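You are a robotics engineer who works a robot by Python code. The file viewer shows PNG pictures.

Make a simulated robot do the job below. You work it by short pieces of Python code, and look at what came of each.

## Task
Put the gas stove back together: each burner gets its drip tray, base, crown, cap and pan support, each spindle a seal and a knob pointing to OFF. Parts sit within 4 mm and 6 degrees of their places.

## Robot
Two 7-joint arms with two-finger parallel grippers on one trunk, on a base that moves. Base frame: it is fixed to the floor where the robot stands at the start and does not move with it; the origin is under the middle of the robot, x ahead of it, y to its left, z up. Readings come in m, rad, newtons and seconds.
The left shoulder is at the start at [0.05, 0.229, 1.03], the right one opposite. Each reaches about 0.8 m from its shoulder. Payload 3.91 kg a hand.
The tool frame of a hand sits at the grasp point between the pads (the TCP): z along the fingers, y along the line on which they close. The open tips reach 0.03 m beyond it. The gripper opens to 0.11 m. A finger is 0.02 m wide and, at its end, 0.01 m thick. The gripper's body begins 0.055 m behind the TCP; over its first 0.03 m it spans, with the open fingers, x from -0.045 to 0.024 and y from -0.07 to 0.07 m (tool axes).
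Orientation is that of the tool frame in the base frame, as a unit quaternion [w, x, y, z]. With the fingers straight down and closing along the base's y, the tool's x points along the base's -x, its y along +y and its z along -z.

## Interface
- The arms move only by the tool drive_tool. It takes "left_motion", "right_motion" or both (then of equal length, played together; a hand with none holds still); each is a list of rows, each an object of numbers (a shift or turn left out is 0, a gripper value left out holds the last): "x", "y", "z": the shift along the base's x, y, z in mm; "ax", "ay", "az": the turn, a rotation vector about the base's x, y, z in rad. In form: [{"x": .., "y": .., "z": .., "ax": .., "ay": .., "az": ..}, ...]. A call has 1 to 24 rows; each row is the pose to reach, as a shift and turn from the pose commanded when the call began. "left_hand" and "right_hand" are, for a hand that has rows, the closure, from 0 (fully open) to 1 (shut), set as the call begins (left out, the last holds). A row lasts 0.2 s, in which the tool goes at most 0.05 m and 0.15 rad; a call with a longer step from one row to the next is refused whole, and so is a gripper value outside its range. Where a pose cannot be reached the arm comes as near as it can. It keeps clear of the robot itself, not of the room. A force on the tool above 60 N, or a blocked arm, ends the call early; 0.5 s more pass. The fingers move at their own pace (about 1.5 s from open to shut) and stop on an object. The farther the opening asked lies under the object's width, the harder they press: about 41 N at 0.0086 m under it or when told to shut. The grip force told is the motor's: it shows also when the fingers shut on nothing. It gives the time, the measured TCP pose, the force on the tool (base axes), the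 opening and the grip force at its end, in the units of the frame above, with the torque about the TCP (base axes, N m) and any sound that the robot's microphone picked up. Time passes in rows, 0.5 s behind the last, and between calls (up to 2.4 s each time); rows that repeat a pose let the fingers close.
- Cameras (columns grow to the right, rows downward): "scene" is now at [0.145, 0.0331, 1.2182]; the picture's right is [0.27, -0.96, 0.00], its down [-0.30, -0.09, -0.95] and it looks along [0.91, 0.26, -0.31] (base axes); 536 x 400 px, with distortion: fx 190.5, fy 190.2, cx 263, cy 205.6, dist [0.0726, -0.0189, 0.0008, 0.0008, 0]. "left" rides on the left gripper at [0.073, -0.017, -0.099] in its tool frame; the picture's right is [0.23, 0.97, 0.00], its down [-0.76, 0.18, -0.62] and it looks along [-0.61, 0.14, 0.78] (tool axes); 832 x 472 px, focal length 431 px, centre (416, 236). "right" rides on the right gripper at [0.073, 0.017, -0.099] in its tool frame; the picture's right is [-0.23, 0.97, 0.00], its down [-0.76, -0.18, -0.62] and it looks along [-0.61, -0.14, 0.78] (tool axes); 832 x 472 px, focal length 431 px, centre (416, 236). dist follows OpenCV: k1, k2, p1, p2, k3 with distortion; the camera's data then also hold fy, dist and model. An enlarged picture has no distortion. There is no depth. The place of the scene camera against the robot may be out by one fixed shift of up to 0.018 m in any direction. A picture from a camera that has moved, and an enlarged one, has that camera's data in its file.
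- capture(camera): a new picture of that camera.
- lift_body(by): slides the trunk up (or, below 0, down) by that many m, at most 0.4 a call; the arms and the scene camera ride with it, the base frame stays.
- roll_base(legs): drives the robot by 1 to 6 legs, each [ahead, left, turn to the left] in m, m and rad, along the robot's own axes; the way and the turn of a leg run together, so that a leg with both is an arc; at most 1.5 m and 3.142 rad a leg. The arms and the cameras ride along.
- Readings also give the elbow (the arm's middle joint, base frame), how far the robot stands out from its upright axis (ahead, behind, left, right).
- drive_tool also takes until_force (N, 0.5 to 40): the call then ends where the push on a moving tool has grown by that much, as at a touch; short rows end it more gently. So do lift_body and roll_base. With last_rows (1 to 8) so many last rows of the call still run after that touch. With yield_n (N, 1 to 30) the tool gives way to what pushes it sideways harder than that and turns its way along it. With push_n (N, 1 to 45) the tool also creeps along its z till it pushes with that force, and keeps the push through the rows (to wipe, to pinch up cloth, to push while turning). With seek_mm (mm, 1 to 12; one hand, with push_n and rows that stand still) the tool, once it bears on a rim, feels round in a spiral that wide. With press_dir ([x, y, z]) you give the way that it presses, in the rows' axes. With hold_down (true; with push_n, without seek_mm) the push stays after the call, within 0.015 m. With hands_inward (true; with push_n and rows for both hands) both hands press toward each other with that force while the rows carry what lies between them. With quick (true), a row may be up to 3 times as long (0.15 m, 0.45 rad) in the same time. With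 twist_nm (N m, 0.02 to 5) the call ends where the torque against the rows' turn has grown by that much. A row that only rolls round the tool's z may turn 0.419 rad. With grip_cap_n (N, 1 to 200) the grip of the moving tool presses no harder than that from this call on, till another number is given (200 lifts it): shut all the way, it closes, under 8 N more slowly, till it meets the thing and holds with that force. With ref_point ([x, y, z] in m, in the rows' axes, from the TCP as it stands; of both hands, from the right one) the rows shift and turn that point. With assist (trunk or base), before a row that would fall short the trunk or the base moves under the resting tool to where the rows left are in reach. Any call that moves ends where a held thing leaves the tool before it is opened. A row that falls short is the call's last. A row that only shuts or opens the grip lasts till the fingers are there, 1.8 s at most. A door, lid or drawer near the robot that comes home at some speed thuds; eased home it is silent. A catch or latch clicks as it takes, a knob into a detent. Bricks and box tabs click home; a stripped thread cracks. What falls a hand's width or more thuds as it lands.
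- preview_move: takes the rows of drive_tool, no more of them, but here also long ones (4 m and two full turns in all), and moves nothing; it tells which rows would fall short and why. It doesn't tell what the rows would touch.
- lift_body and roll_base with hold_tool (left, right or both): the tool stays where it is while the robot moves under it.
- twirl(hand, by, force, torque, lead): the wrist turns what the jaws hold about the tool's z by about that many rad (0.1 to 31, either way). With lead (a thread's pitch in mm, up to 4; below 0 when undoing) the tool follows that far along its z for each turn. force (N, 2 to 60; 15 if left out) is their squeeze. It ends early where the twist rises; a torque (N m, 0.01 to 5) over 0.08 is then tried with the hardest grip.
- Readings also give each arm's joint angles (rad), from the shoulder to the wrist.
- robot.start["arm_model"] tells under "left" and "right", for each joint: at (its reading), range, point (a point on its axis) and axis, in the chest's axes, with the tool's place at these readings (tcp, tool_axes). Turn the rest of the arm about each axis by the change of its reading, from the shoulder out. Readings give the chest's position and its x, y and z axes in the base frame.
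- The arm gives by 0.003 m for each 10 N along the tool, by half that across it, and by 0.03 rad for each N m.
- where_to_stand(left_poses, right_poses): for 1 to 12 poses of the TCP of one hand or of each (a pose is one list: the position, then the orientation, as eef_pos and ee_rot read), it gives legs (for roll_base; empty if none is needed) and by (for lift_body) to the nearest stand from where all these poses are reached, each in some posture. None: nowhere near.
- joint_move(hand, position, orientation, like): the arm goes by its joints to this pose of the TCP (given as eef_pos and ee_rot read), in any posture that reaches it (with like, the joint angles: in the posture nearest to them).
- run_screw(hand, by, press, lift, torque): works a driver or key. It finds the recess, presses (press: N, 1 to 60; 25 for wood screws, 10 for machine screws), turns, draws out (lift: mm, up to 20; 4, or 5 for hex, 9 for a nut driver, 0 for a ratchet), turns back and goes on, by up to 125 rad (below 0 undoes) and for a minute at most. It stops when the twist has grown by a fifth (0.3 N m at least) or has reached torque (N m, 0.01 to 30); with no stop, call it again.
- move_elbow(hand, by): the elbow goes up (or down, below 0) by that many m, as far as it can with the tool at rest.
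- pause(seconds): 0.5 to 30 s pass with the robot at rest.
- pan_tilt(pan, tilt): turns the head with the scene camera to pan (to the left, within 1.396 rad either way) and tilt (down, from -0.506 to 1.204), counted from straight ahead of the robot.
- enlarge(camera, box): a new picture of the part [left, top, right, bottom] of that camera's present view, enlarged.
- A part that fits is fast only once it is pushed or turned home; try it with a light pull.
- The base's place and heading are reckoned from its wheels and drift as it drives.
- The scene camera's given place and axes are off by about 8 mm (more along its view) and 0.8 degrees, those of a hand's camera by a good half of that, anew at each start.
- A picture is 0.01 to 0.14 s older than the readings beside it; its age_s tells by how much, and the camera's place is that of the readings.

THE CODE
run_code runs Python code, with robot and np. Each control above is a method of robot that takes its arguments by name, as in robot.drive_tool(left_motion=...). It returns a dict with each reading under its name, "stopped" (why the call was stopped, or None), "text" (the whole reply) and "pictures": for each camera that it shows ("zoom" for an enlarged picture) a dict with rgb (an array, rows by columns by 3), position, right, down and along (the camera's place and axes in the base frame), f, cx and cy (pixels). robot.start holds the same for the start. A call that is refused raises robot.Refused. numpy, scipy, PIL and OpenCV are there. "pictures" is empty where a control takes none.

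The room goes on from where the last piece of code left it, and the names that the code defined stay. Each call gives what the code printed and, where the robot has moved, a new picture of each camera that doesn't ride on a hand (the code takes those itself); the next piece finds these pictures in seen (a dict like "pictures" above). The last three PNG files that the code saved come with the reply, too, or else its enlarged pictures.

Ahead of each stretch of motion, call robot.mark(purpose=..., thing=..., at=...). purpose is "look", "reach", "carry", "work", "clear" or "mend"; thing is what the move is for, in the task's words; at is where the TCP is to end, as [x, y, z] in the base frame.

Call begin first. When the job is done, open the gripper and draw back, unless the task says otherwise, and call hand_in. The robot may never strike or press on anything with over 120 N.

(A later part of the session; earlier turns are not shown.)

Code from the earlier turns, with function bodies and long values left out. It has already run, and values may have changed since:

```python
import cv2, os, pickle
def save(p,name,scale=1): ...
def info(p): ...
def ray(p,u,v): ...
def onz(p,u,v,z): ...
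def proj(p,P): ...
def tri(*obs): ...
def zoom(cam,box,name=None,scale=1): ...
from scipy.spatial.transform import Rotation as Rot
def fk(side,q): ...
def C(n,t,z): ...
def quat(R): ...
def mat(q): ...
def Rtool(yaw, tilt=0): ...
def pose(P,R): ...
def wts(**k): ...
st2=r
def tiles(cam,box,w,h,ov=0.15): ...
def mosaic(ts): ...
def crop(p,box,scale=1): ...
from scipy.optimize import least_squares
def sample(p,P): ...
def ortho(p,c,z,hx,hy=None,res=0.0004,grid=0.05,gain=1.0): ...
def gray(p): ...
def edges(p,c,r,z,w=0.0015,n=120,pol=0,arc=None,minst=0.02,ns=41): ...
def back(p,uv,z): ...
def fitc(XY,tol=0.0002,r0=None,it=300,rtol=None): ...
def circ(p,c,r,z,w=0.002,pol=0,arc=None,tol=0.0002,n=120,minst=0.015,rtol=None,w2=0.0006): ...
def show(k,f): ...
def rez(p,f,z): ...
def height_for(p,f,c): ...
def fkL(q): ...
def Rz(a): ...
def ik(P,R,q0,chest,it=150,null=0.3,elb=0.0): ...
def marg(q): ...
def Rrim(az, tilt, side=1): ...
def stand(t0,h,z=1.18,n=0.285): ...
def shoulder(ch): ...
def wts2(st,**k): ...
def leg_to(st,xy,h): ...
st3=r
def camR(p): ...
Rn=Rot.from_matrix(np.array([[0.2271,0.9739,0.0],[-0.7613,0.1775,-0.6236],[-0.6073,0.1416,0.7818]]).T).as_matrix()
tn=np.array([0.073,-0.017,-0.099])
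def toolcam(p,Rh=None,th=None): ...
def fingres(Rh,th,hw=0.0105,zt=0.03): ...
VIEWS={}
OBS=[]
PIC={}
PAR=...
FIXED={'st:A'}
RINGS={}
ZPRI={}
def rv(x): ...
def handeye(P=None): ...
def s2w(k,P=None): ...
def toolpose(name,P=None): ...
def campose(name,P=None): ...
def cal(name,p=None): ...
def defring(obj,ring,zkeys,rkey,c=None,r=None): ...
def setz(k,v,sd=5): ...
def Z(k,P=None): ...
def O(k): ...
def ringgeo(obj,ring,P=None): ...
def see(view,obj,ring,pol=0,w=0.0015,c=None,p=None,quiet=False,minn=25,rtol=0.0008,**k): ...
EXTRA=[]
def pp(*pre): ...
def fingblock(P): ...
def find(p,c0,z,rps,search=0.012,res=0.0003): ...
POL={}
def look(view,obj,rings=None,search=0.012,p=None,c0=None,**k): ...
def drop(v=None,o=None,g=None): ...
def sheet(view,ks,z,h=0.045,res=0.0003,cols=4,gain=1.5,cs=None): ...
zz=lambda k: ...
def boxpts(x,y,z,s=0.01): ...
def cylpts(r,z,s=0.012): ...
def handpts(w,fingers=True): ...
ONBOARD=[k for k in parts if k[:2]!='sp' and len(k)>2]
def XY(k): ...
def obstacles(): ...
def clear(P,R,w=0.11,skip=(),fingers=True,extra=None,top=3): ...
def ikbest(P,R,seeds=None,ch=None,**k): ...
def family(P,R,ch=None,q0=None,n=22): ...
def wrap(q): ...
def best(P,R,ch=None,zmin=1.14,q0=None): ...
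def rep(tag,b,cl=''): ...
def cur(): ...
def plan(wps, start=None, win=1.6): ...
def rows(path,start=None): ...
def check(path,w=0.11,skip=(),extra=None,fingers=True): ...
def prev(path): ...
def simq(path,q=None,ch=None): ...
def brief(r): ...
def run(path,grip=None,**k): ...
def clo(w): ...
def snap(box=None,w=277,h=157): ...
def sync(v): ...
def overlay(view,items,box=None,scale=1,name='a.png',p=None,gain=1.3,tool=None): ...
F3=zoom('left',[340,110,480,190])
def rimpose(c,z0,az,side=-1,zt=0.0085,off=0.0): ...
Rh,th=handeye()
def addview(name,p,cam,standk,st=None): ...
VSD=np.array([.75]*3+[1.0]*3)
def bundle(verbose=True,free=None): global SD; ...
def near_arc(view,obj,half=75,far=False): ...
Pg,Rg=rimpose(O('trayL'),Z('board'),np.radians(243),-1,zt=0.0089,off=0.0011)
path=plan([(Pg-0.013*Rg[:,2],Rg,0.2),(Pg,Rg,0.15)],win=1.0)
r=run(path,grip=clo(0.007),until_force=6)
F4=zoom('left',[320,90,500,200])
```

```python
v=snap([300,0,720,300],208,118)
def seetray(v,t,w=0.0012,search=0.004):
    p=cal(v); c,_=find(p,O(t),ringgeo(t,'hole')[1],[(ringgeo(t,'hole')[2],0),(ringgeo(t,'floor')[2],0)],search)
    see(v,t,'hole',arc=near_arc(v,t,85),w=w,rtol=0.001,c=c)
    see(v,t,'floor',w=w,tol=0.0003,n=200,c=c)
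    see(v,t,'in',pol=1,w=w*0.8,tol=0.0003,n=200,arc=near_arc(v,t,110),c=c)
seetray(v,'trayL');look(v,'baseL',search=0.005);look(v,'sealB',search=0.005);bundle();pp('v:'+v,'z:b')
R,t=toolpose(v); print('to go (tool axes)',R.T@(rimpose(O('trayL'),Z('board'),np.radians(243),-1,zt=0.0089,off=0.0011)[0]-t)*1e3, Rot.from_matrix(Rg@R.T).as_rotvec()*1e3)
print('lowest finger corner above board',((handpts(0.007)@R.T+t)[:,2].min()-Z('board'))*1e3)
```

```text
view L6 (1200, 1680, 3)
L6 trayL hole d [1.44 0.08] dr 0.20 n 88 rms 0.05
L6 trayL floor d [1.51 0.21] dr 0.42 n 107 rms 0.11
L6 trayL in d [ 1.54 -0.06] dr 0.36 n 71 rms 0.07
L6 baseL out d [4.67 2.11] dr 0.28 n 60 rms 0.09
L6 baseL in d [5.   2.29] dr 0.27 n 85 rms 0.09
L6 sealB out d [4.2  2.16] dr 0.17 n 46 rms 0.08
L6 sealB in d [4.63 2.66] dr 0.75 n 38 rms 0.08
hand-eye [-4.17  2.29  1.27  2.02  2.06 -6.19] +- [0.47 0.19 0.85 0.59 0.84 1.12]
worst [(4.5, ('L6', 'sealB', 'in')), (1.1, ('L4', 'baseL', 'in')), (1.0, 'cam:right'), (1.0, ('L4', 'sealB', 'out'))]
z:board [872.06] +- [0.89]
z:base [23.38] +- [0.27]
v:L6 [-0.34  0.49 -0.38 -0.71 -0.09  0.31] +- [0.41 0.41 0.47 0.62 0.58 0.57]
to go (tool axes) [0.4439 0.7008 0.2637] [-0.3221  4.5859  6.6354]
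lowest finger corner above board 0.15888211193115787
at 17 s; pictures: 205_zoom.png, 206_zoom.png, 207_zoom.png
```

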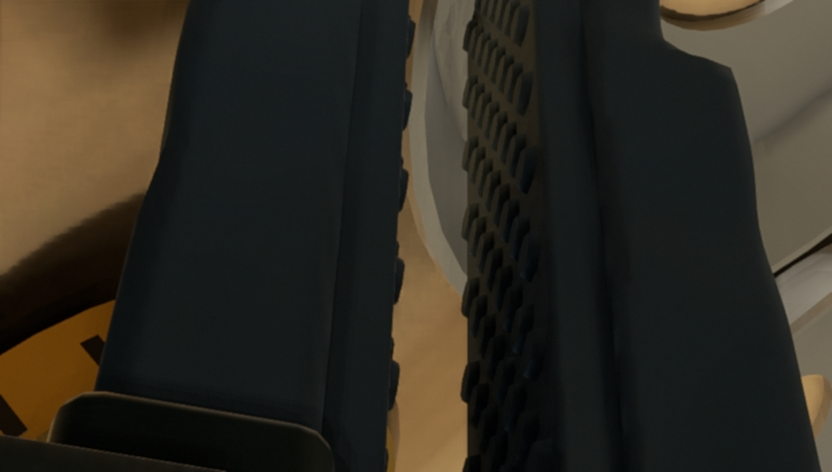

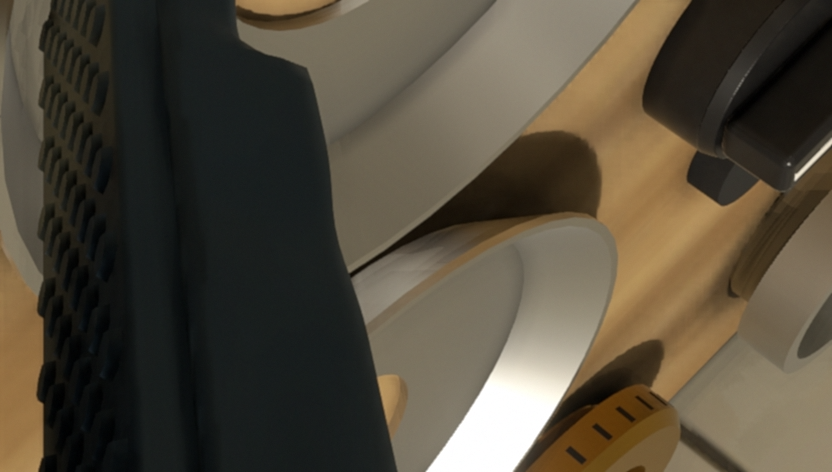

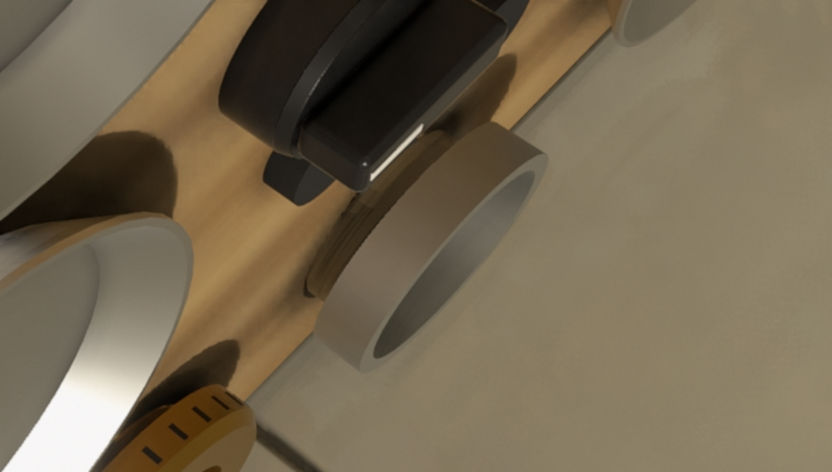

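```python
drop('L6','sealB');sync('L6')
P,R=cur()
r=run([(P+R@[0,0.0006,0.0008],R)],grip=1.0)
P,R=cur()
robot.mark(purpose='carry',thing='large drip tray',at=[0.83,-0.13,0.965])
path=plan([(P+[0,0,0.04],R,0.35)]); r=run(path)
v=snap(); save(crop(PIC[v],[0,0,*PIC[v]['rgb'].shape[1::-1]],0.5),'a.png')
```

```text
stopped None | pos [0.7574, 0.1797, 0.9043] F [0.8, 0.3, 1.2] T [0.05, 0.05, 0.0] w 0.0022 gf 41.1
   q [-0.674, 2.019, -0.103, 2.368, 1.21, -1.47, 1.609] elbow [0.7838, 0.2522, 1.27] chest [0.2768, 0.0972, 1.1802] t 18.1
   >> left joints allow a turn about the tool's z of: [4.712, -1.571]
   off aim mm [-1.4  1.6  0.4] mrad [-8.4  0.1 -1. ]
stopped None | pos [0.7583, 0.1797, 0.9447] F [0.4, 0.0, -1.7] T [-0.1, 0.04, -0.01] w 0.0023 gf 41.3
   q [-0.426, 2.08, -0.223, 2.429, 1.319, -1.487, 1.538] elbow [0.7684, 0.2665, 1.3049] chest [0.2769, 0.0973, 1.1802] t 19.4
   >> left joints allow a turn about the tool's z of: [4.538, -1.571]
   off aim mm [0.9 0.  0.4] mrad [ 1.8 -0.4  0.2]
view L7 (1201, 2499, 3)
at 19 s; pictures: scene, a.png
```

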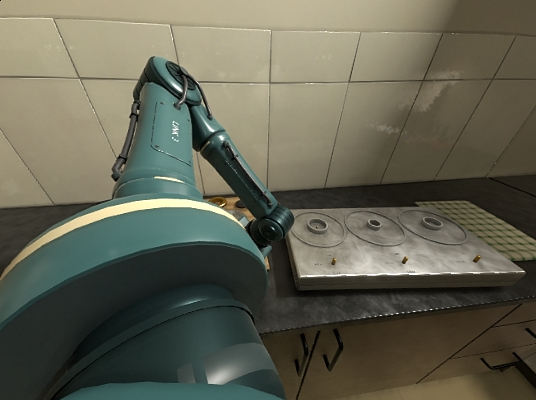

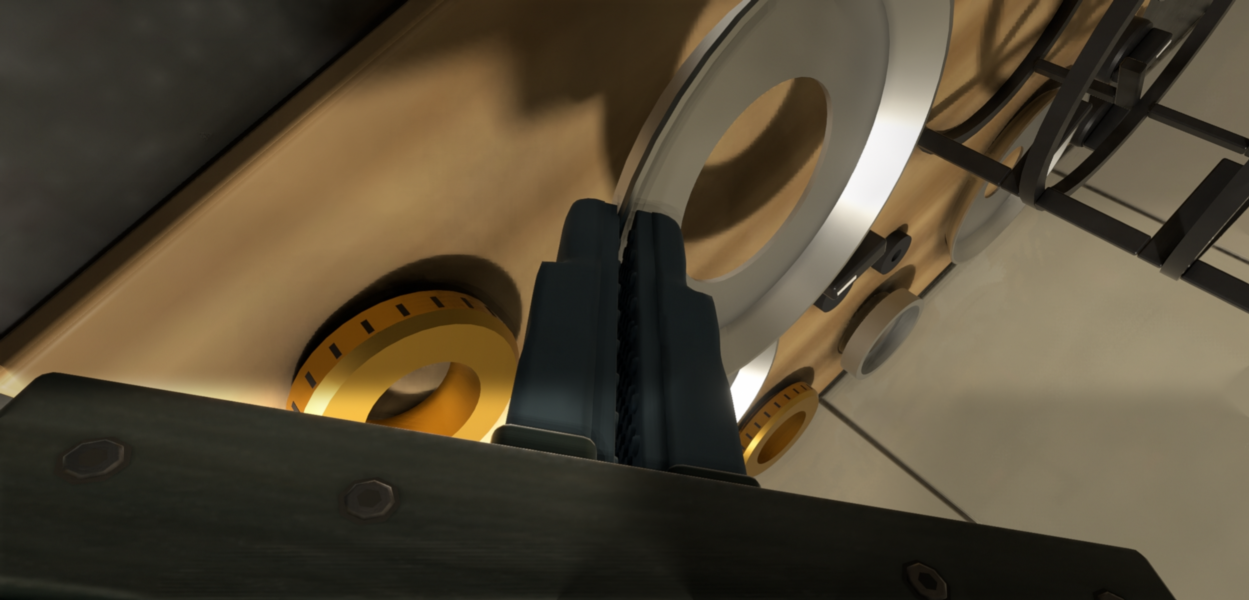

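```python
def objcam(p,Ro,to):
    Rh,th=handeye(); gray(p); q=dict(p); R=Ro.T@Rh
    q.update(position=Ro.T@(th-to),right=R[:,0],down=R[:,1],along=R[:,2]); return q
def inhand(p,rings,Ro,to,ws=(0.004,0.002,0.001,0.0006),tilt_sd=0.1,z_sd=0.01,name=None,minst=0.012):
    # rings: (r,z,polarity,half arc facing the camera (negative: far side) or None); returns the part's pose in the tool frame
    R0,t0=Ro.copy(),to.copy(); x=np.zeros(5)
    def pose_(x): return R0@rv([x[3]*1e-2,x[4]*1e-2,0]),t0+R0@x[:3]*1e-3
    for w in ws:
        q=objcam(p,*pose_(x)); a=np.degrees(np.arctan2(q['position'][1],q['position'][0])); E=[]
        for r,z,pol,h in rings:
            arc=None if h is None else ((a-h,a+h) if h>0 else (a+180+h,a+180-h))
            E.append(edges(q,[0,0],r,z,w=w,n=150,pol=pol,arc=arc,minst=minst))
        def res(x):
            q=objcam(p,*pose_(x))
            return np.concatenate([(np.linalg.norm(back(q,uv,z)[:,:2],axis=1)-r)*1e3 if len(uv) else np.zeros(0) for uv,(r,z,_,_) in zip(E,rings)])
        sc=max(0.12,w*1e3/8)
        def f(x):
            e=res(x)/sc; return np.r_[np.sign(e)*np.sqrt(np.log1p(e*e))*sc/0.4,x[3:]*1e-2/tilt_sd,x[2]*1e-3/z_sd]
        x=least_squares(f,x,diff_step=None).x
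    e=res(x); i=0; s=''
    for uv in E: ee=e[i:i+len(uv)];i+=len(uv); m=np.abs(ee)<0.25; s+=' %d/%d(%.2f)'%(m.sum(),len(uv),ee[m].mean() if m.any() else 0)
    Ro,to=pose_(x); print('in hand: shift',np.round(x[:3],2),'tilt deg',np.round(np.degrees(x[3:]*1e-2),2),'inliers',s,'| at',np.round(to*1e3,2))
    if name:
        q=objcam(p,Ro,to);a=np.linspace(0,2*np.pi,72,endpoint=False)
        draw(q,np.vstack([np.c_[r*np.cos(a),r*np.sin(a),0*a+z] for r,z,_,_ in rings]),name)
    return Ro,to
def draw(q,X,name,gain=1.4,size=(900,700),pad=80):
    UV=proj(q,X);H,W=q['rgb'].shape[:2]
    box=[int(b) for b in (max(0,UV[:,0].min()-pad),max(0,UV[:,1].min()-pad),min(W,UV[:,0].max()+pad),min(H,UV[:,1].max()+pad))]
    s=min(2.0,size[0]/(box[2]-box[0]),size[1]/(box[3]-box[1])); c=crop(q,box,s)
    im=np.ascontiguousarray((255*(c['rgb']/255.)**(1/gain)).astype(np.uint8))
    for u,v in (UV-box[:2])*s: cv2.circle(im,(int(round(u*8)),int(round(v*8))),8,(255,0,0),-1,cv2.LINE_AA,3)
    save(im,name)
def trayrings(t): 
    g=lambda k:float(PAR['r:'+k][0])*1e-3
    return [(g(t+'hole'),Z('floor'),0,100),(g(t+'hole'),0,0,-60),(g('trayfloor'),Z('floor'),0,-110),(g('trayin'),Z('tray'),1,110),(g('trayin'),Z('tray'),0,-50)]
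R6,t6=toolpose('L6')
Ro0,to0=R6.T,R6.T@(np.r_[O('trayL'),Z('board')]-t6)
HELD=inhand(PIC['L7'],trayrings('trayL'),Ro0,to0,ws=(0.008,0.005,0.003,0.002,0.001,0.0006),name='a.png')
R7,t7=toolpose('L7'); print('normal in world',R7@HELD[0][:,2])
```

```text
in hand: shift [-4.6  -6.34  1.34] tilt deg [-1.6   1.32] inliers  37/93(0.05) 67/114(-0.03) 60/96(0.07) 14/37(0.00) 124/149(-0.04) | at [ 2.29 37.31 73.29]
normal in world [0.0254 0.0318 0.9992]
at 19 s; pictures: a.png
```

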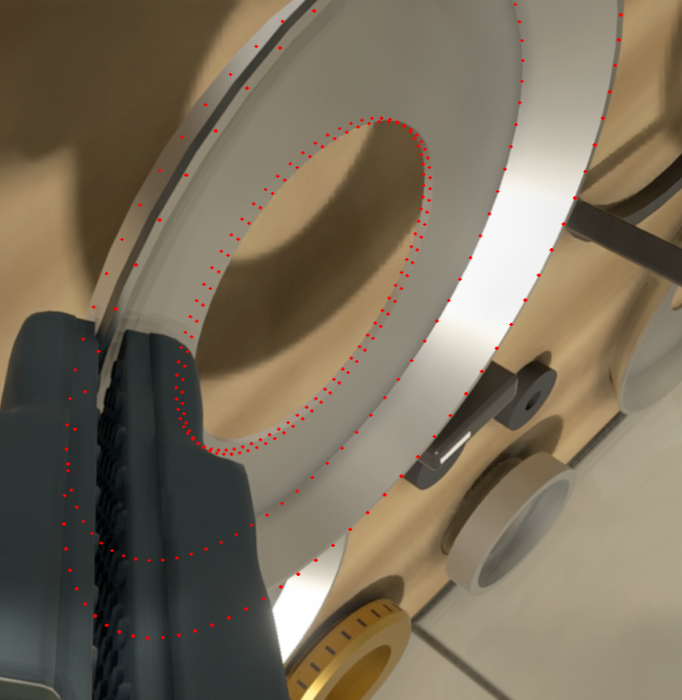

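```python
def score(p,rings,Ro,to,w=0.0005):
    q=objcam(p,Ro,to); a=np.degrees(np.arctan2(q['position'][1],q['position'][0])); s=0
    for r,z,pol,h in rings:
        arc=None if h is None else ((a-h,a+h) if h>0 else (a+180+h,a+180-h))
        uv=edges(q,[0,0],r,z,w=w,n=100,pol=pol,arc=arc,minst=0.012)
        if len(uv): e=(np.linalg.norm(back(q,uv,z)[:,:2],axis=1)-r)*1e3; s+=np.exp(-(e/0.2)**2).sum()
    return s
import io,contextlib
def trayfit(p,t,Ro0,to0,angs=(-6,-3,0,3,6,9,12),name='a.png'):
    piv=np.array([0,0,0.026]);out=[]
    for a in angs:
        Q=rv([np.radians(a),0,0]);Ro=Q@Ro0;to=piv+Q@(to0-piv)
        with contextlib.redirect_stdout(io.StringIO()): H=inhand(p,trayrings(t),Ro,to,ws=(0.003,0.002,0.0012,0.0008,0.0006),tilt_sd=0.05,z_sd=0.005)
        out.append((score(p,trayrings(t),*H),a,H))
    print([(a,round(s)) for s,a,_ in out]); H=max(out,key=lambda o:o[0])[2]
    return inhand(p,trayrings(t),*H,ws=(0.0006,0.0005),name=name)
HELD=trayfit(PIC['L7'],'trayL',Ro0,to0)
print('normal in world',R7@HELD[0][:,2],'was at',to0*1e3)
```

```text
[(-6, 81), (-3, 53), (0, 129), (3, 193), (6, 35), (9, 80), (12, 39)]
in hand: shift [-0.38 -0.44  0.33] tilt deg [-0.12  0.02] inliers  118/150(0.00) 3/58(-0.20) 68/100(-0.08) 38/48(-0.06) 128/128(0.03) | at [ 0.91 40.57 81.33]
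normal in world [0.0134 0.0215 0.9997] was at [ 1.1242 42.2508 79.3911]
at 19 s; pictures: a.png
```

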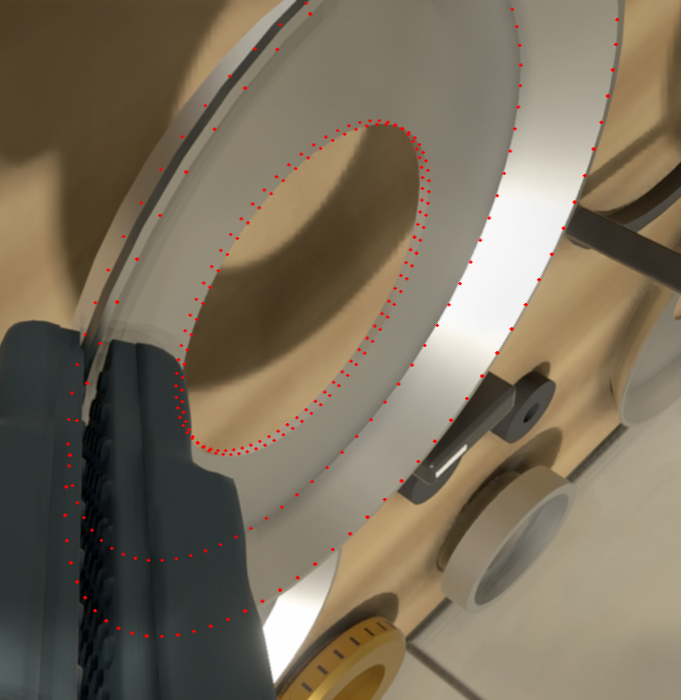

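```python
defring('trayL','hole0',['board'],'trayLhole');defring('trayM','hole0',['board'],'trayMhole');defring('trayS','hole0',['board'],'trayShole')
ZPRI['z:floor']=(1.7,1.0);ZPRI['z:tray']=(13,2)
for v_ in ('L4','L5','L6'):
    see(v_,'trayL','hole0',pol=-1,arc=near_arc(v_,'trayL',70,True),w=0.0015,rtol=0.001)
    see(v_,'trayL','in',pol=-1,arc=near_arc(v_,'trayL',50,True),w=0.0015,rtol=0.002,quiet=True) if False else None
bundle();pp('z:','r:tray')
def trayrings(t): 
    g=lambda k:float(PAR['r:'+k][0])*1e-3
    return [(g(t+'hole'),Z('floor'),0,80),(g(t+'hole'),0,0,-60),(g('trayfloor'),Z('floor'),0,-100),(g('trayin'),Z('tray'),0,90),(g('trayout'),Z('tray'),0,90),(g('trayin'),Z('tray'),-1,-40)]
HELD=trayfit(PIC['L7'],'trayL',Ro0,to0,angs=(-4,-2,0,1,2,3,4,6,8))
print('normal in world',R7@HELD[0][:,2],'was at',to0*1e3)
save(crop(PIC['L7'],[1180,0,1950,750],1.2),'b.png')
```

```text
L4 trayL hole0 d [-0.25 -0.12] dr -0.13 n 110 rms 0.04
L5 trayL hole0 d [-0.49 -0.43] dr -0.18 n 108 rms 0.04
L6 trayL hole0 d [-0.64 -0.46] dr -0.18 n 103 rms 0.03
hand-eye [-4.15  2.27  1.24  2.07  2.01 -6.49] +- [0.47 0.19 0.85 0.59 0.84 1.12]
worst [(1.0, 'cam:right'), (1.0, ('L4', 'baseL', 'out')), (0.9, ('L4', 'trayL', 'floor')), (0.9, 'cam:left')]
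z:stove [934.2] +- [1.79]
z:board [871.65] +- [0.85]
z:collar [16.] +- [1.5]
z:tray [13.36] +- [0.05]
z:sp [20.] +- 0
r:trayout [69.04] +- [0.14]
r:trayin [66.96] +- [0.13]
z:crown [17.89] +- [0.17]
z:base [23.86] +- [0.12]
z:seal [7.58] +- [0.12]
z:floor [1.86] +- [0.04]
r:trayfloor [56.83] +- [0.11]
r:trayLhole [31.84] +- [0.07]
r:trayMhole [26.] +- 0
r:trayShole [20.] +- 0
[(-4, 86), (-2, 63), (0, 150), (1, 173), (2, 284), (3, 287), (4, 287), (6, 57), (8, 52)]
in hand: shift [ 0.05  0.04 -0.04] tilt deg [-0.05 -0.04] inliers  130/148(-0.04) 150/150(-0.10) 99/104(-0.06) 53/72(-0.02) 32/63(-0.12) 108/131(0.12) | at [ 1.25 39.65 79.91]
normal in world [0.0161 0.0269 0.9995] was at [ 1.1242 42.2508 79.3911]
at 19 s; pictures: a.png, b.png
```

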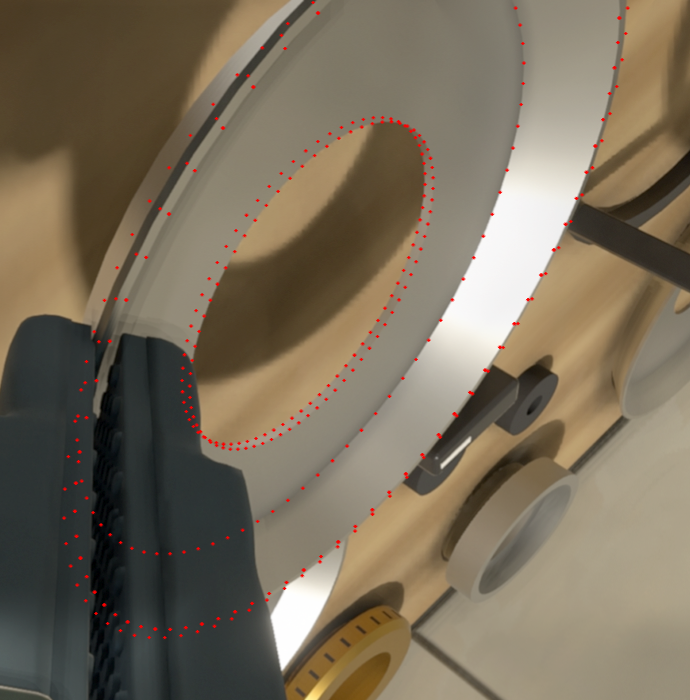

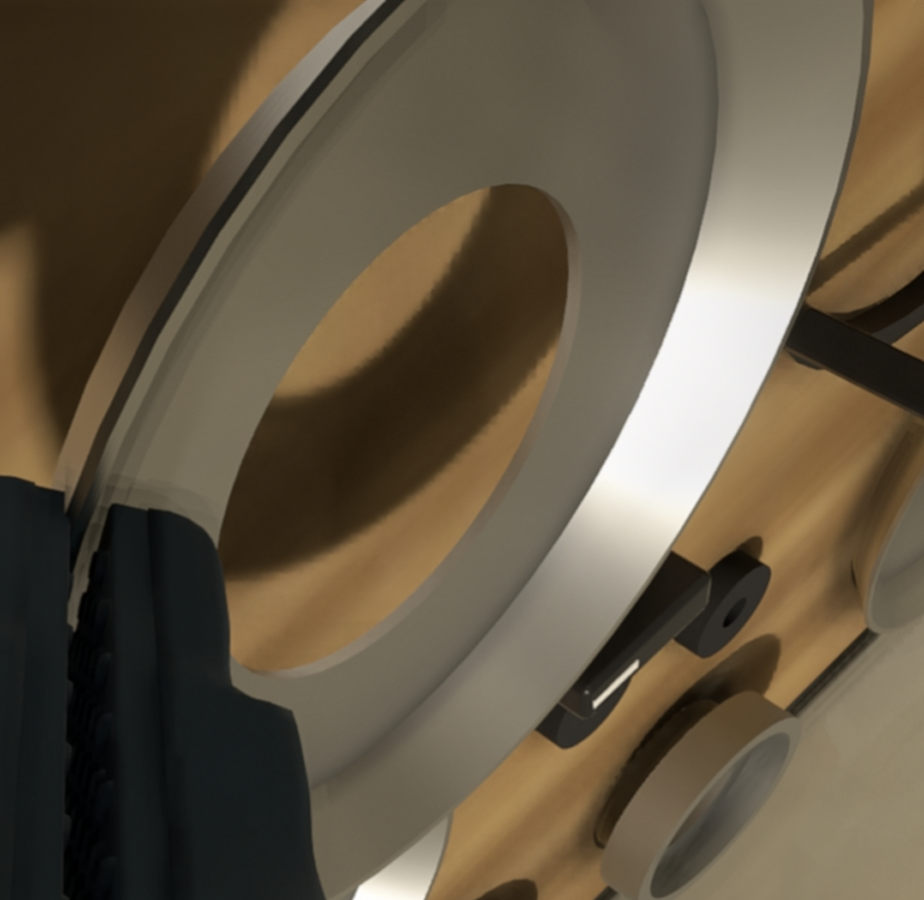

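```python
def align(a,b=np.array([0,0,1.])):
    c=np.cross(a,b);s=np.linalg.norm(c); return np.eye(3) if s<1e-9 else rv(c/s*np.arctan2(s,a@b))
def placepose(c,z,R,dyaw=0.0,held=None):
    Ro,to=held or HELD; R2=Rz(dyaw)@align(R@Ro[:,2])@R
    return np.r_[c[:2],z]-R2@to,R2
def heldpts(r,h,held=None):
    Ro,to=held or HELD; return cylpts(r,(0,h),0.02)@Ro.T+to
sync('L7');ONBOARD.remove('trayL')
P,R=cur()
for dy in (-8,-20,-35):
    Ph,Rp=placepose(O('b1'),Z('stove')+0.028,R,np.radians(dy))
    path=plan([(P+[0.025,-0.01,0.075],None,0.7),(Ph+[0,0.02,0.02],Rp,0.8),(Ph,Rp,0.5)])
    check(path,0.003,extra=heldpts(0.069,0.014)); full=path+plan([(Ph-[0,0,0.028],Rp)],path[-1]); simq(full); prev(full)
```

```text
13 rows; nearest [('stove', (28, 13)), ('b1', (31, 11)), ('crownM', (35, 1)), ('trayM', (40, 1)), ('board', (47, 1))]
model: end q [-1.15  2.57  0.76  1.37  1.69 -1.67  1.11] margin 0.00 lowest elbow 1.28 err 0.085
preview: left hand would fall short: row 11, 12, 13, 14, 15, 16 (row 11: joint 1, 2 at its end (1 is at the shoulder); short by 0.005 m and 0.0 rad; another posture of the arm reaches the last pose; with assist the robot looks for a place from which the rows are in reach)
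13 rows; nearest [('stove', (28, 13)), ('b1', (31, 11)), ('crownM', (34, 1)), ('trayM', (40, 1)), ('board', (47, 1))]
model: end q [-1.15  2.57  0.76  1.58  1.56 -1.63  1.09] margin 0.00 lowest elbow 1.28 err 0.042
preview: left hand would fall short: row 13, 14, 15, 16 (row 13: joint 1, 2 at its end (1 is at the shoulder); short by 0.009 m and 0.0 rad; another posture of the arm reaches the last pose; with assist the robot looks for a place from which the rows are in reach)
13 rows; nearest [('stove', (28, 13)), ('b1', (31, 11)), ('crownM', (34, 1)), ('trayM', (39, 1)), ('board', (46, 1))]
model: end q [-1.12  2.56  0.7   1.82  1.4  -1.54  1.05] margin 0.01 lowest elbow 1.28 err 0.000
preview: every row is in reach
at 19 s; pictures: scene
```

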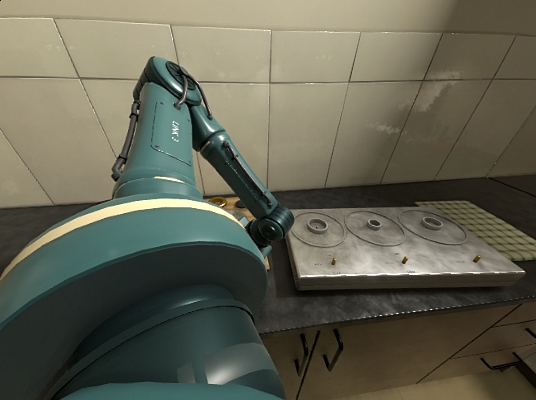

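```python
Ph,Rp=placepose(O('b1'),Z('stove')+0.028,R,np.radians(-52))
Rm=Rz(np.radians(-12))@R
path=plan([(P+[0.035,-0.01,0.07],None,0.7),(np.array([0.83,0.02,Ph[2]+0.022]),Rm,0.8),(Ph+[0,0.0,0.015],Rp,0.8),(Ph,Rp,0.5)])
check(path,0.003,extra=heldpts(0.069,0.014)); full=path+plan([(Ph-[0,0,0.028],Rp)],path[-1]); simq(full); pr=prev(full); print(clear(Ph-[0,0,0.028],Rp,0.012))
if 'every row is in reach' in pr['text']:
    robot.mark(purpose='carry',thing='large drip tray',at=[float(x) for x in Ph-[0,0,0.028]])
    r=run(path)
    v=snap(); save(crop(PIC[v],[0,0,*PIC[v]['rgb'].shape[1::-1]],0.5),'a.png')
```

```text
15 rows; nearest [('b1', (27, 12)), ('stove', (28, 15)), ('crownM', (34, 1)), ('trayM', (39, 1)), ('sp1', (42, 15))]
model: end q [-1.03  2.45  0.62  2.08  1.18 -1.46  0.97] margin 0.11 lowest elbow 1.29 err 0.000
preview: every row is in reach
[('stove', -1), ('b1', 20), ('sp1', 21)]
stopped None | pos [0.7928, -0.0875, 0.9921] F [0.4, 0.2, -0.6] T [-0.01, 0.06, 0.02] w 0.0023 gf 40.3
   q [-0.944, 2.452, 0.623, 2.089, 1.246, -1.468, 0.92] elbow [0.7702, 0.1089, 1.3113] chest [0.2769, 0.0972, 1.1805] t 22.8
   >> left joints allow a turn about the tool's z of: [3.84, -2.094]
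   off aim mm [-0.1 -1.1 -2. ] mrad [1.9 3.9 1.7]
view L8 (1201, 2499, 3)
at 23 s; pictures: scene, a.png
```

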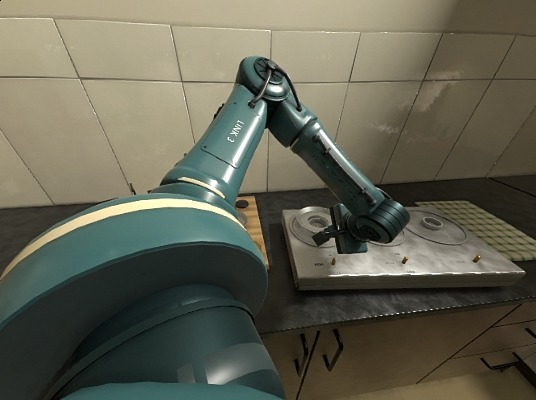

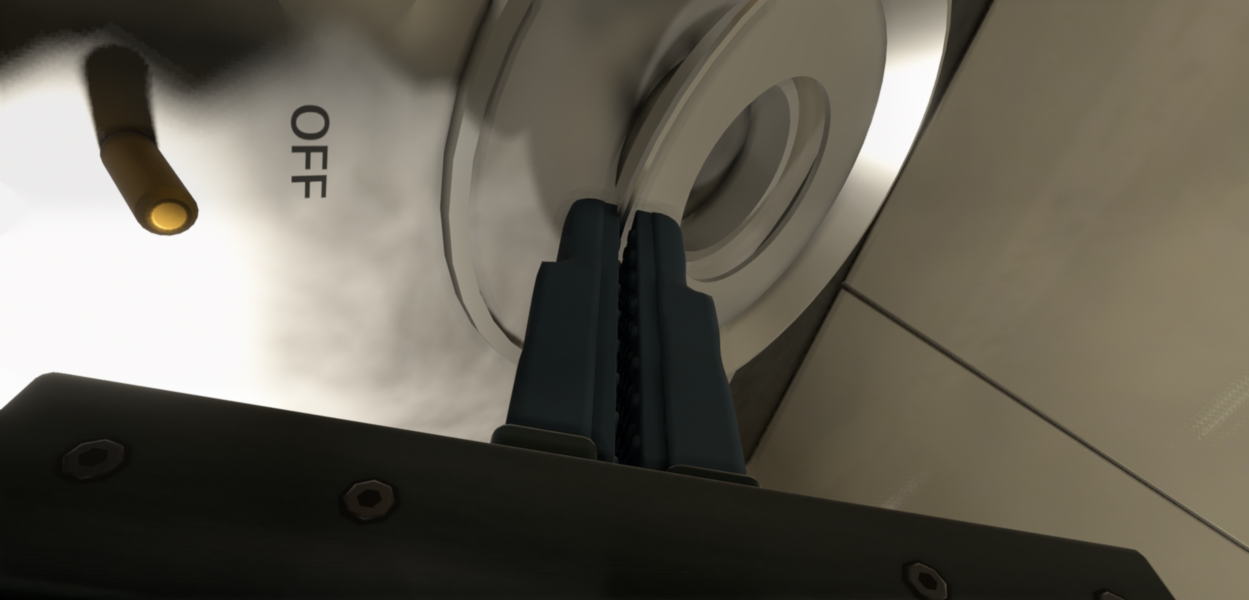

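```python
for s in ('sp1','sp2','sp3'): POL[(s,'top')]=-1
PAR['r:sptop'][:]=2.6
for v_,ss in (('L3','123'),('R2','123'),('L8','1')):
    for s in ss: look(v_,'sp'+s,search=0.008,w=0.0008,w2=0.0004,tol=0.00015,rtol=0.0006,minn=15)
HELD=inhand(PIC['L8'],trayrings('trayL'),*HELD,ws=(0.001,0.0006))
bundle();pp('z:st','z:sp','z:col','o:b','o:sp','r:sp','r:b1','v:L8')
overlay('L8',[('b1','out'),('b1','in')],name='a.png')
save(np.hstack([ortho(cal(v_),O('sp1'),Z('stove')+Z('sp'),0.012,res=0.00008,grid=0.005) for v_ in ('L3','R2','L8')]),'b.png')
```

```text
L3 sp1 top d [-0.65 -4.16] dr -0.07 n 120 rms 0.07
L3 sp2 top d [ 2.34 -6.47] dr -0.23 n 120 rms 0.03
L3 sp3 top d [5.72 8.78] dr 0.49 n 40 rms 0.06
R2 sp1 top d [-0.6  -4.12] dr -0.03 n 98 rms 0.06
R2 sp2 top d [ 2.38 -6.62] dr -0.23 n 120 rms 0.04
R2 sp3 top d [-7.22  7.02] dr 0.65 n 45 rms 0.06
L8 sp1 top d [-0.18 -5.06] dr -0.43 n 120 rms 0.01
in hand: shift [-0.89 -0.79  0.45] tilt deg [-0.29  0.08] inliers  113/139(0.04) 0/61(0.00) 6/17(0.10) 54/74(-0.09) 11/69(0.01) 150/150(0.01) | at [ 1.68 39.14 78.83]
hand-eye [-4.1   2.26  1.13  2.09  1.99 -6.48] +- [0.45 0.19 0.82 0.59 0.83 1.11]
worst [(13.5, ('L8', 'sp1', 'top')), (7.3, ('R2', 'sp1', 'top')), (6.9, ('L3', 'sp1', 'top')), (6.8, ('R2', 'sp3', 'top'))]
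z:stove [934.62] +- [1.6]
z:collar [15.78] +- [1.35]
z:sp [20.4] +- [1.64]
o:b1 [874.47 -70.01] +- [0.8  0.66]
r:b1out [30.96] +- [0.08]
r:b1in [26.84] +- [0.07]
o:b2 [ 894.42 -250.76] +- [0.89 0.95]
o:b3 [ 914.33 -431.49] +- [1.03 1.35]
o:sp1 [ 718.76 -123.05] +- [10.45 29.78]
r:sptop [-38.77] +- [31.24]
o:sp2 [ 766.85 -302.55] +- [11.9  29.28]
o:sp3 [ 767.34 -387.79] +- [ 2.12 32.18]
o:baseL [1055.92  414.91] +- [1.1  0.82]
o:baseM [883. 618.] +- 0
o:baseS [803.8 614.5] +- [0.99 1.08]
v:L8 [-0.01  0.16 -0.13  0.02 -0.01 -0.02] +- [0.73 0.65 0.73 1.   1.   1.  ]
at 23 s; pictures: a.png, b.png
```

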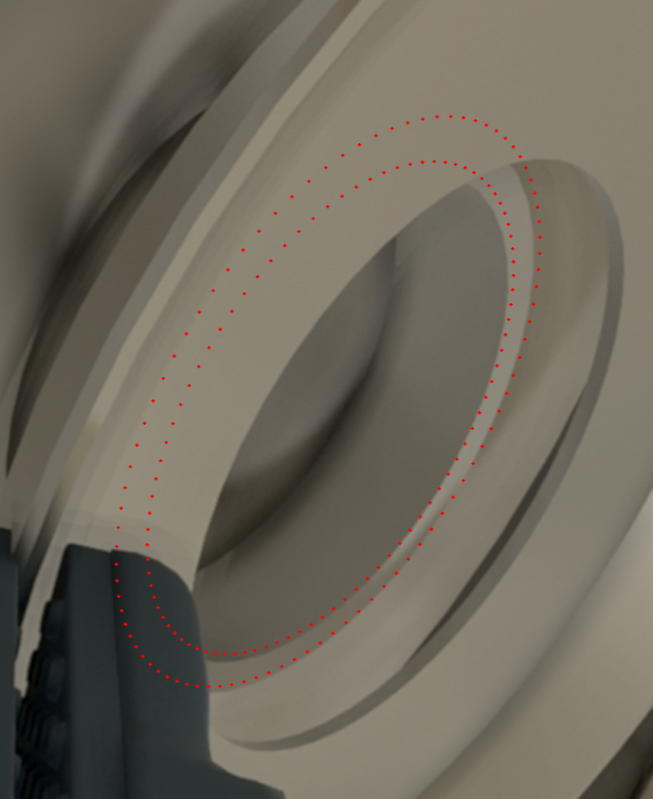

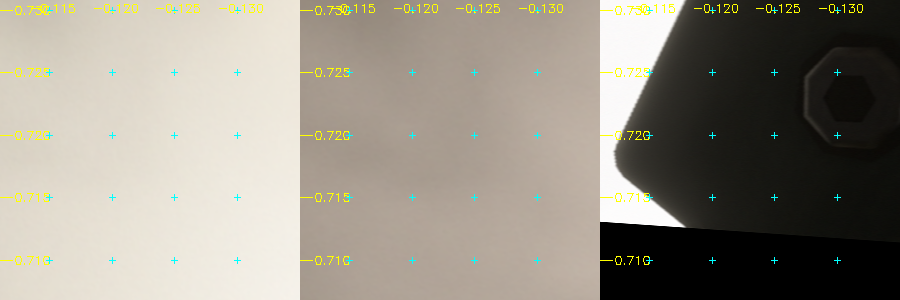

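```python
PAR['r:sptop'][:]=2.2
PAR['o:sp1'][:]=[732.4,-86.3];PAR['o:sp2'][:]=[752.4,-266.5];PAR['o:sp3'][:]=[772.4,-447]
drop(o='sp3')
for v_ in ('L3','R2'): look(v_,'sp3',search=0.004,w=0.0008,w2=0.0004,tol=0.00015,rtol=0.0006,minn=15)
bundle()
for g,pol in (('in',1),('out',-1)): see('L8','b1',g,pol=pol,arc=near_arc('L8','b1',75,True),w=0.002,minst=0.008,rtol=0.001)
bundle();pp('z:st','z:sp','z:col','o:b','o:sp','r:sp','r:b1','v:L8')
overlay('L8',[('b1','out'),('b1','in')],name='a.png')
HELD=trayfit(PIC['L7'],'trayL',Ro0,to0,angs=(3,),name=None)
a=np.linspace(0,2*np.pi,72,endpoint=False)
draw(objcam(PIC['L8'],*HELD),np.vstack([np.c_[r*np.cos(a),r*np.sin(a),0*a+z] for r,z,_,_ in trayrings('trayL')]),'b.png',size=(1000,1000),pad=20)
R8,t8=toolpose('L8'); print('tray centre',R8@HELD[1]+t8,'normal',R8@HELD[0][:,2])
```

```text
L3 sp3 top d [-0.55  0.92] dr 0.19 n 120 rms 0.04
R2 sp3 top d [-0.44  0.39] dr 0.15 n 120 rms 0.05
hand-eye [-3.83  2.25  0.52  2.25  1.66 -6.16] +- [0.43 0.19 0.74 0.58 0.81 1.07]
worst [(1.2, ('L8', 'sp1', 'top')), (1.0, 'cam:right'), (1.0, ('L4', 'baseL', 'out')), (0.9, ('L4', 'trayL', 'floor'))]
L8 b1 in d [0.34 0.1 ] dr 0.22 n 120 rms 0.05
L8 b1 out d [0.92 0.28] dr -0.34 n 57 rms 0.05
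hand-eye [-3.86  2.24  0.59  2.18  1.65 -6.21] +- [0.42 0.19 0.72 0.57 0.8  1.06]
worst [(1.3, ('L8', 'sp1', 'top')), (1.0, 'cam:right'), (1.0, ('L4', 'baseL', 'out')), (0.9, ('L4', 'trayL', 'floor'))]
z:stove [934.04] +- [1.46]
z:collar [16.43] +- [1.21]
z:sp [19.24] +- [1.24]
o:b1 [874.48 -70.62] +- [0.72 0.55]
r:b1out [31.] +- [0.07]
r:b1in [26.88] +- [0.06]
o:b2 [ 894.42 -251.6 ] +- [0.79 0.8 ]
o:b3 [ 914.27 -432.51] +- [0.91 1.15]
o:sp1 [732.44 -86.92] +- [0.63 0.54]
r:sptop [2.37] +- [0.03]
o:sp2 [ 752.42 -267.95] +- [0.72 0.83]
o:sp3 [ 772.33 -449.01] +- [0.85 1.25]
o:baseL [1056.26  414.85] +- [1.06 0.8 ]
o:baseM [883. 618.] +- 0
o:baseS [803.87 614.73] +- [0.97 1.05]
v:L8 [-0.23  0.7   0.07 -0.05 -0.15 -0.06] +- [0.47 0.5  0.48 0.98 0.93 0.95]
[(3, 286)]
in hand: shift [ 0.06  0.06 -0.05] tilt deg [-0.06 -0.04] inliers  130/149(-0.04) 150/150(-0.10) 101/104(-0.05) 52/72(-0.01) 33/63(-0.12) 100/131(0.12) | at [ 1.38 39.66 79.46]
tray centre [ 0.874  -0.0701  0.9605] normal [ 0.0047 -0.0019  1.    ]
at 23 s; pictures: a.png, b.png
```

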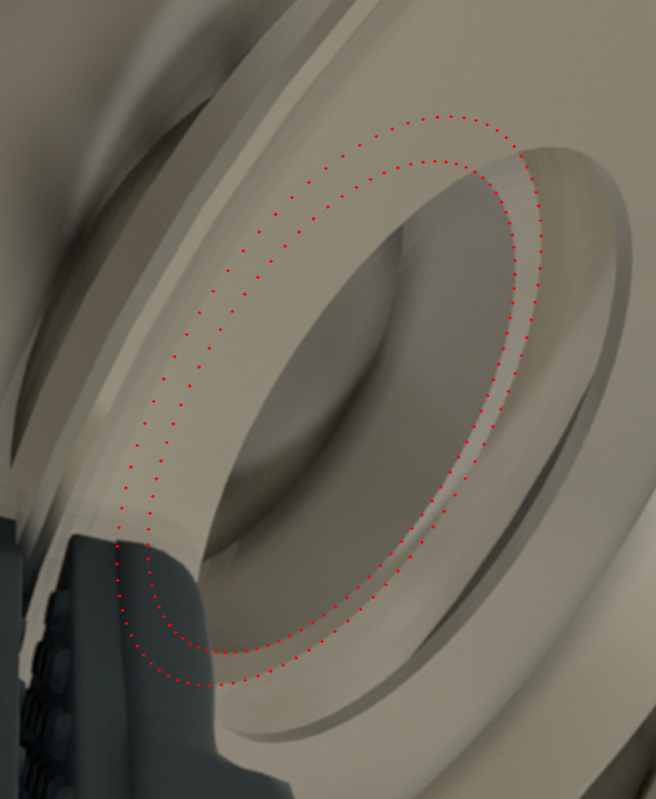

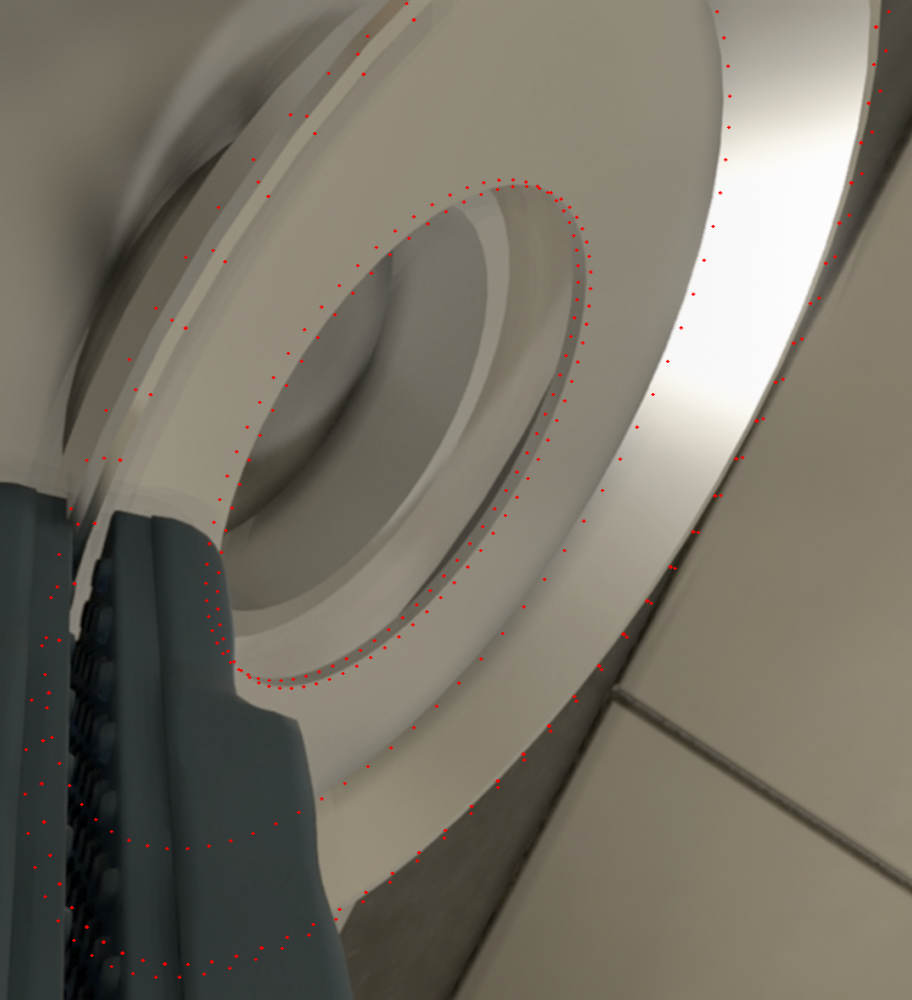

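```python
HELD=trayfit(PIC['L8'],'trayL',*HELD,angs=(0,0.3,0.6,1,1.5),name=None)
print('tray centre',R8@HELD[1]+t8,'normal',R8@HELD[0][:,2],'socket',O('b1'))
sync('L8');P,R=cur()
P1,R1=placepose(O('b1'),Z('stove')+0.020,R);P2,_=placepose(O('b1'),Z('stove')+0.0012,R)
print('lowest finger corner',((handpts(0.0023)@R1.T+P2)[:,2].min()-Z('stove'))*1e3)
path=plan([(P1,R1,0.1),(P2,R1,0.1)],win=1.0)
r=run(path,until_force=3)
v=snap([150,0,720,300],208,118); save(crop(PIC[v],[0,0,*PIC[v]['rgb'].shape[1::-1]],0.5),'a.png')
```

```text
[(0, 229), (0.3, 234), (0.6, 230), (1, 250), (1.5, 246)]
in hand: shift [-0.03 -0.03  0.02] tilt deg [-0.01  0.01] inliers  117/131(-0.04) 145/150(-0.13) 92/101(-0.10) 55/69(0.01) 27/65(-0.09) 85/85(0.10) | at [ 1.4  39.19 79.6 ]
tray centre [ 0.8738 -0.0701  0.9601] normal [ 0.0125 -0.0022  0.9999] socket [ 0.8745 -0.0706]
lowest finger corner 2.5935361899458442
stopped stopped in row 5 (left hand): the force on the tool changed by as much as was asked; the commanded pose now lies on the row's line, as far along as the tool got | pos [0.7941, -0.0869, 0.9827] F [-0.1, -0.1, -0.6] T [0.0, 0.05, -0.01] w 0.0023 gf 41.5
   q [-0.974, 2.464, 0.611, 2.084, 1.22, -1.459, 0.949] elbow [0.7676, 0.1041, 1.3059] chest [0.2768, 0.0972, 1.1805] t 24.3
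   >> left joints allow a turn about the tool's z of: [3.84, -2.094]
   >> stopped in row 5 (left hand): the force on the tool changed by as much as was asked; the commanded pose now lies on the row's line, as far along as the tool got
   off aim mm [ 0.9  0.4 16.1] mrad [-2.   1.3  0.2]
view L9 (1200, 2280, 3)
at 24 s; pictures: scene, a.png
```

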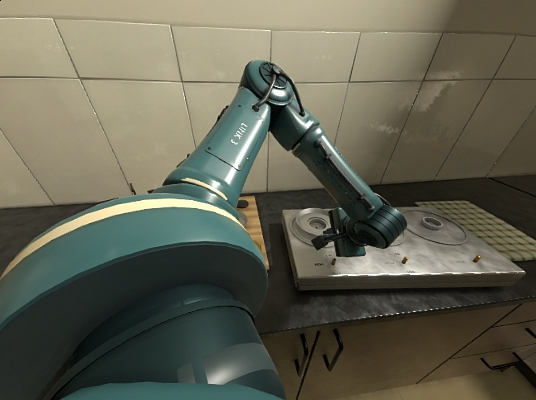

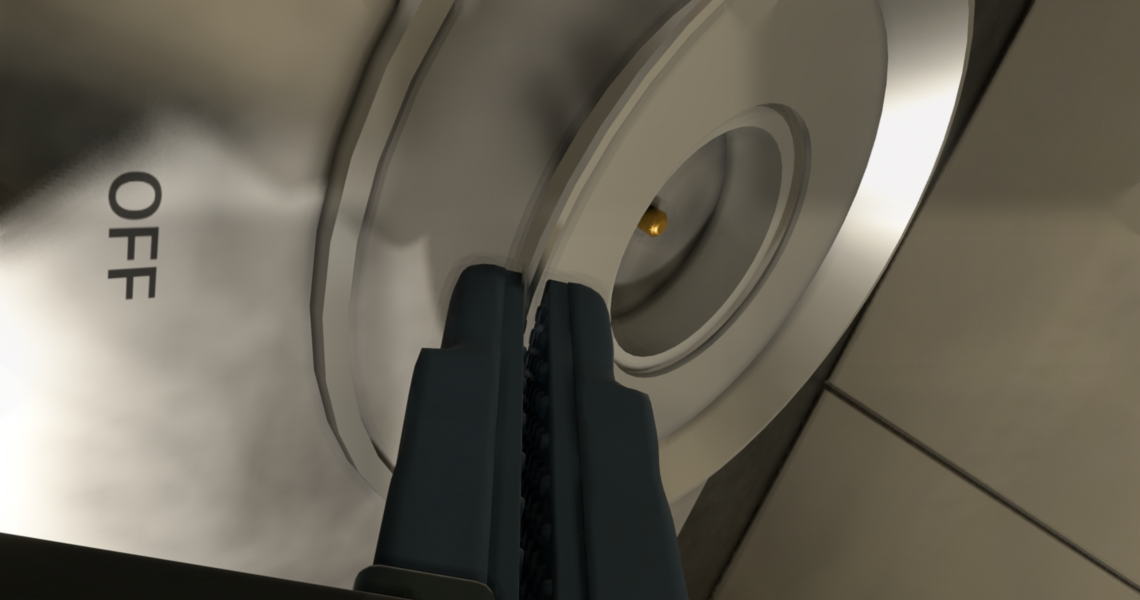

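```python
HELD=trayfit(PIC['L9'],'trayL',*HELD,angs=(-3,-2,-1,0,1),name='b.png')
R9,t9=toolpose('L9')
c,_=find(cal('L9'),O('b1'),ringgeo('b1','in')[1],[(0.0269,1)],0.004);print(c)
see('L9','b1','in',pol=1,arc=near_arc('L9','b1',100,True),w=0.001,minst=0.008,rtol=0.001,c=c)
see('L9','b1','out',pol=-1,arc=near_arc('L9','b1',70,True),w=0.001,minst=0.008,rtol=0.001,c=c)
bundle();pp('z:st','z:col','o:b1','v:L9')
R9,t9=toolpose('L9');print('tray centre',R9@HELD[1]+t9,'normal',R9@HELD[0][:,2],'socket',O('b1'),ringgeo('b1','in')[1])
overlay('L9',[('b1','out'),('b1','in')],name='a.png')
```

```text
[(-3, 158), (-2, 155), (-1, 195), (0, 97), (1, 86)]
in hand: shift [ 0.13  0.12 -0.1 ] tilt deg [ 0.03 -0.04] inliers  17/43(-0.04) 138/144(-0.03) 45/73(-0.07) 27/64(0.04) 27/59(-0.04) 113/150(0.04) | at [ 2.83 39.34 77.62]
[ 0.8763 -0.0709]
L9 b1 in d [ 1.81 -0.45] dr 0.21 n 120 rms 0.04
L9 b1 out d [ 1.95 -0.44] dr 0.11 n 106 rms 0.04
hand-eye [-3.84  2.24  0.43  2.28  1.64 -6.39] +- [0.4  0.19 0.68 0.56 0.79 1.04]
worst [(1.3, ('L8', 'sp1', 'top')), (1.0, 'cam:right'), (1.0, ('L4', 'baseL', 'out')), (0.9, ('L4', 'trayL', 'floor'))]
z:stove [934.36] +- [1.42]
z:collar [16.43] +- [1.21]
o:b1 [874.45 -70.67] +- [0.67 0.51]
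v:L9 [-0.33  0.11 -0.5  -0.32  0.28  0.03] +- [0.5  0.42 0.43 0.91 0.96 1.  ]
tray centre [ 0.874  -0.0689  0.952 ] normal [-0.0181  0.0144  0.9997] socket [ 0.8744 -0.0707] 0.9507923541839255
at 24 s; pictures: b.png, a.png
```

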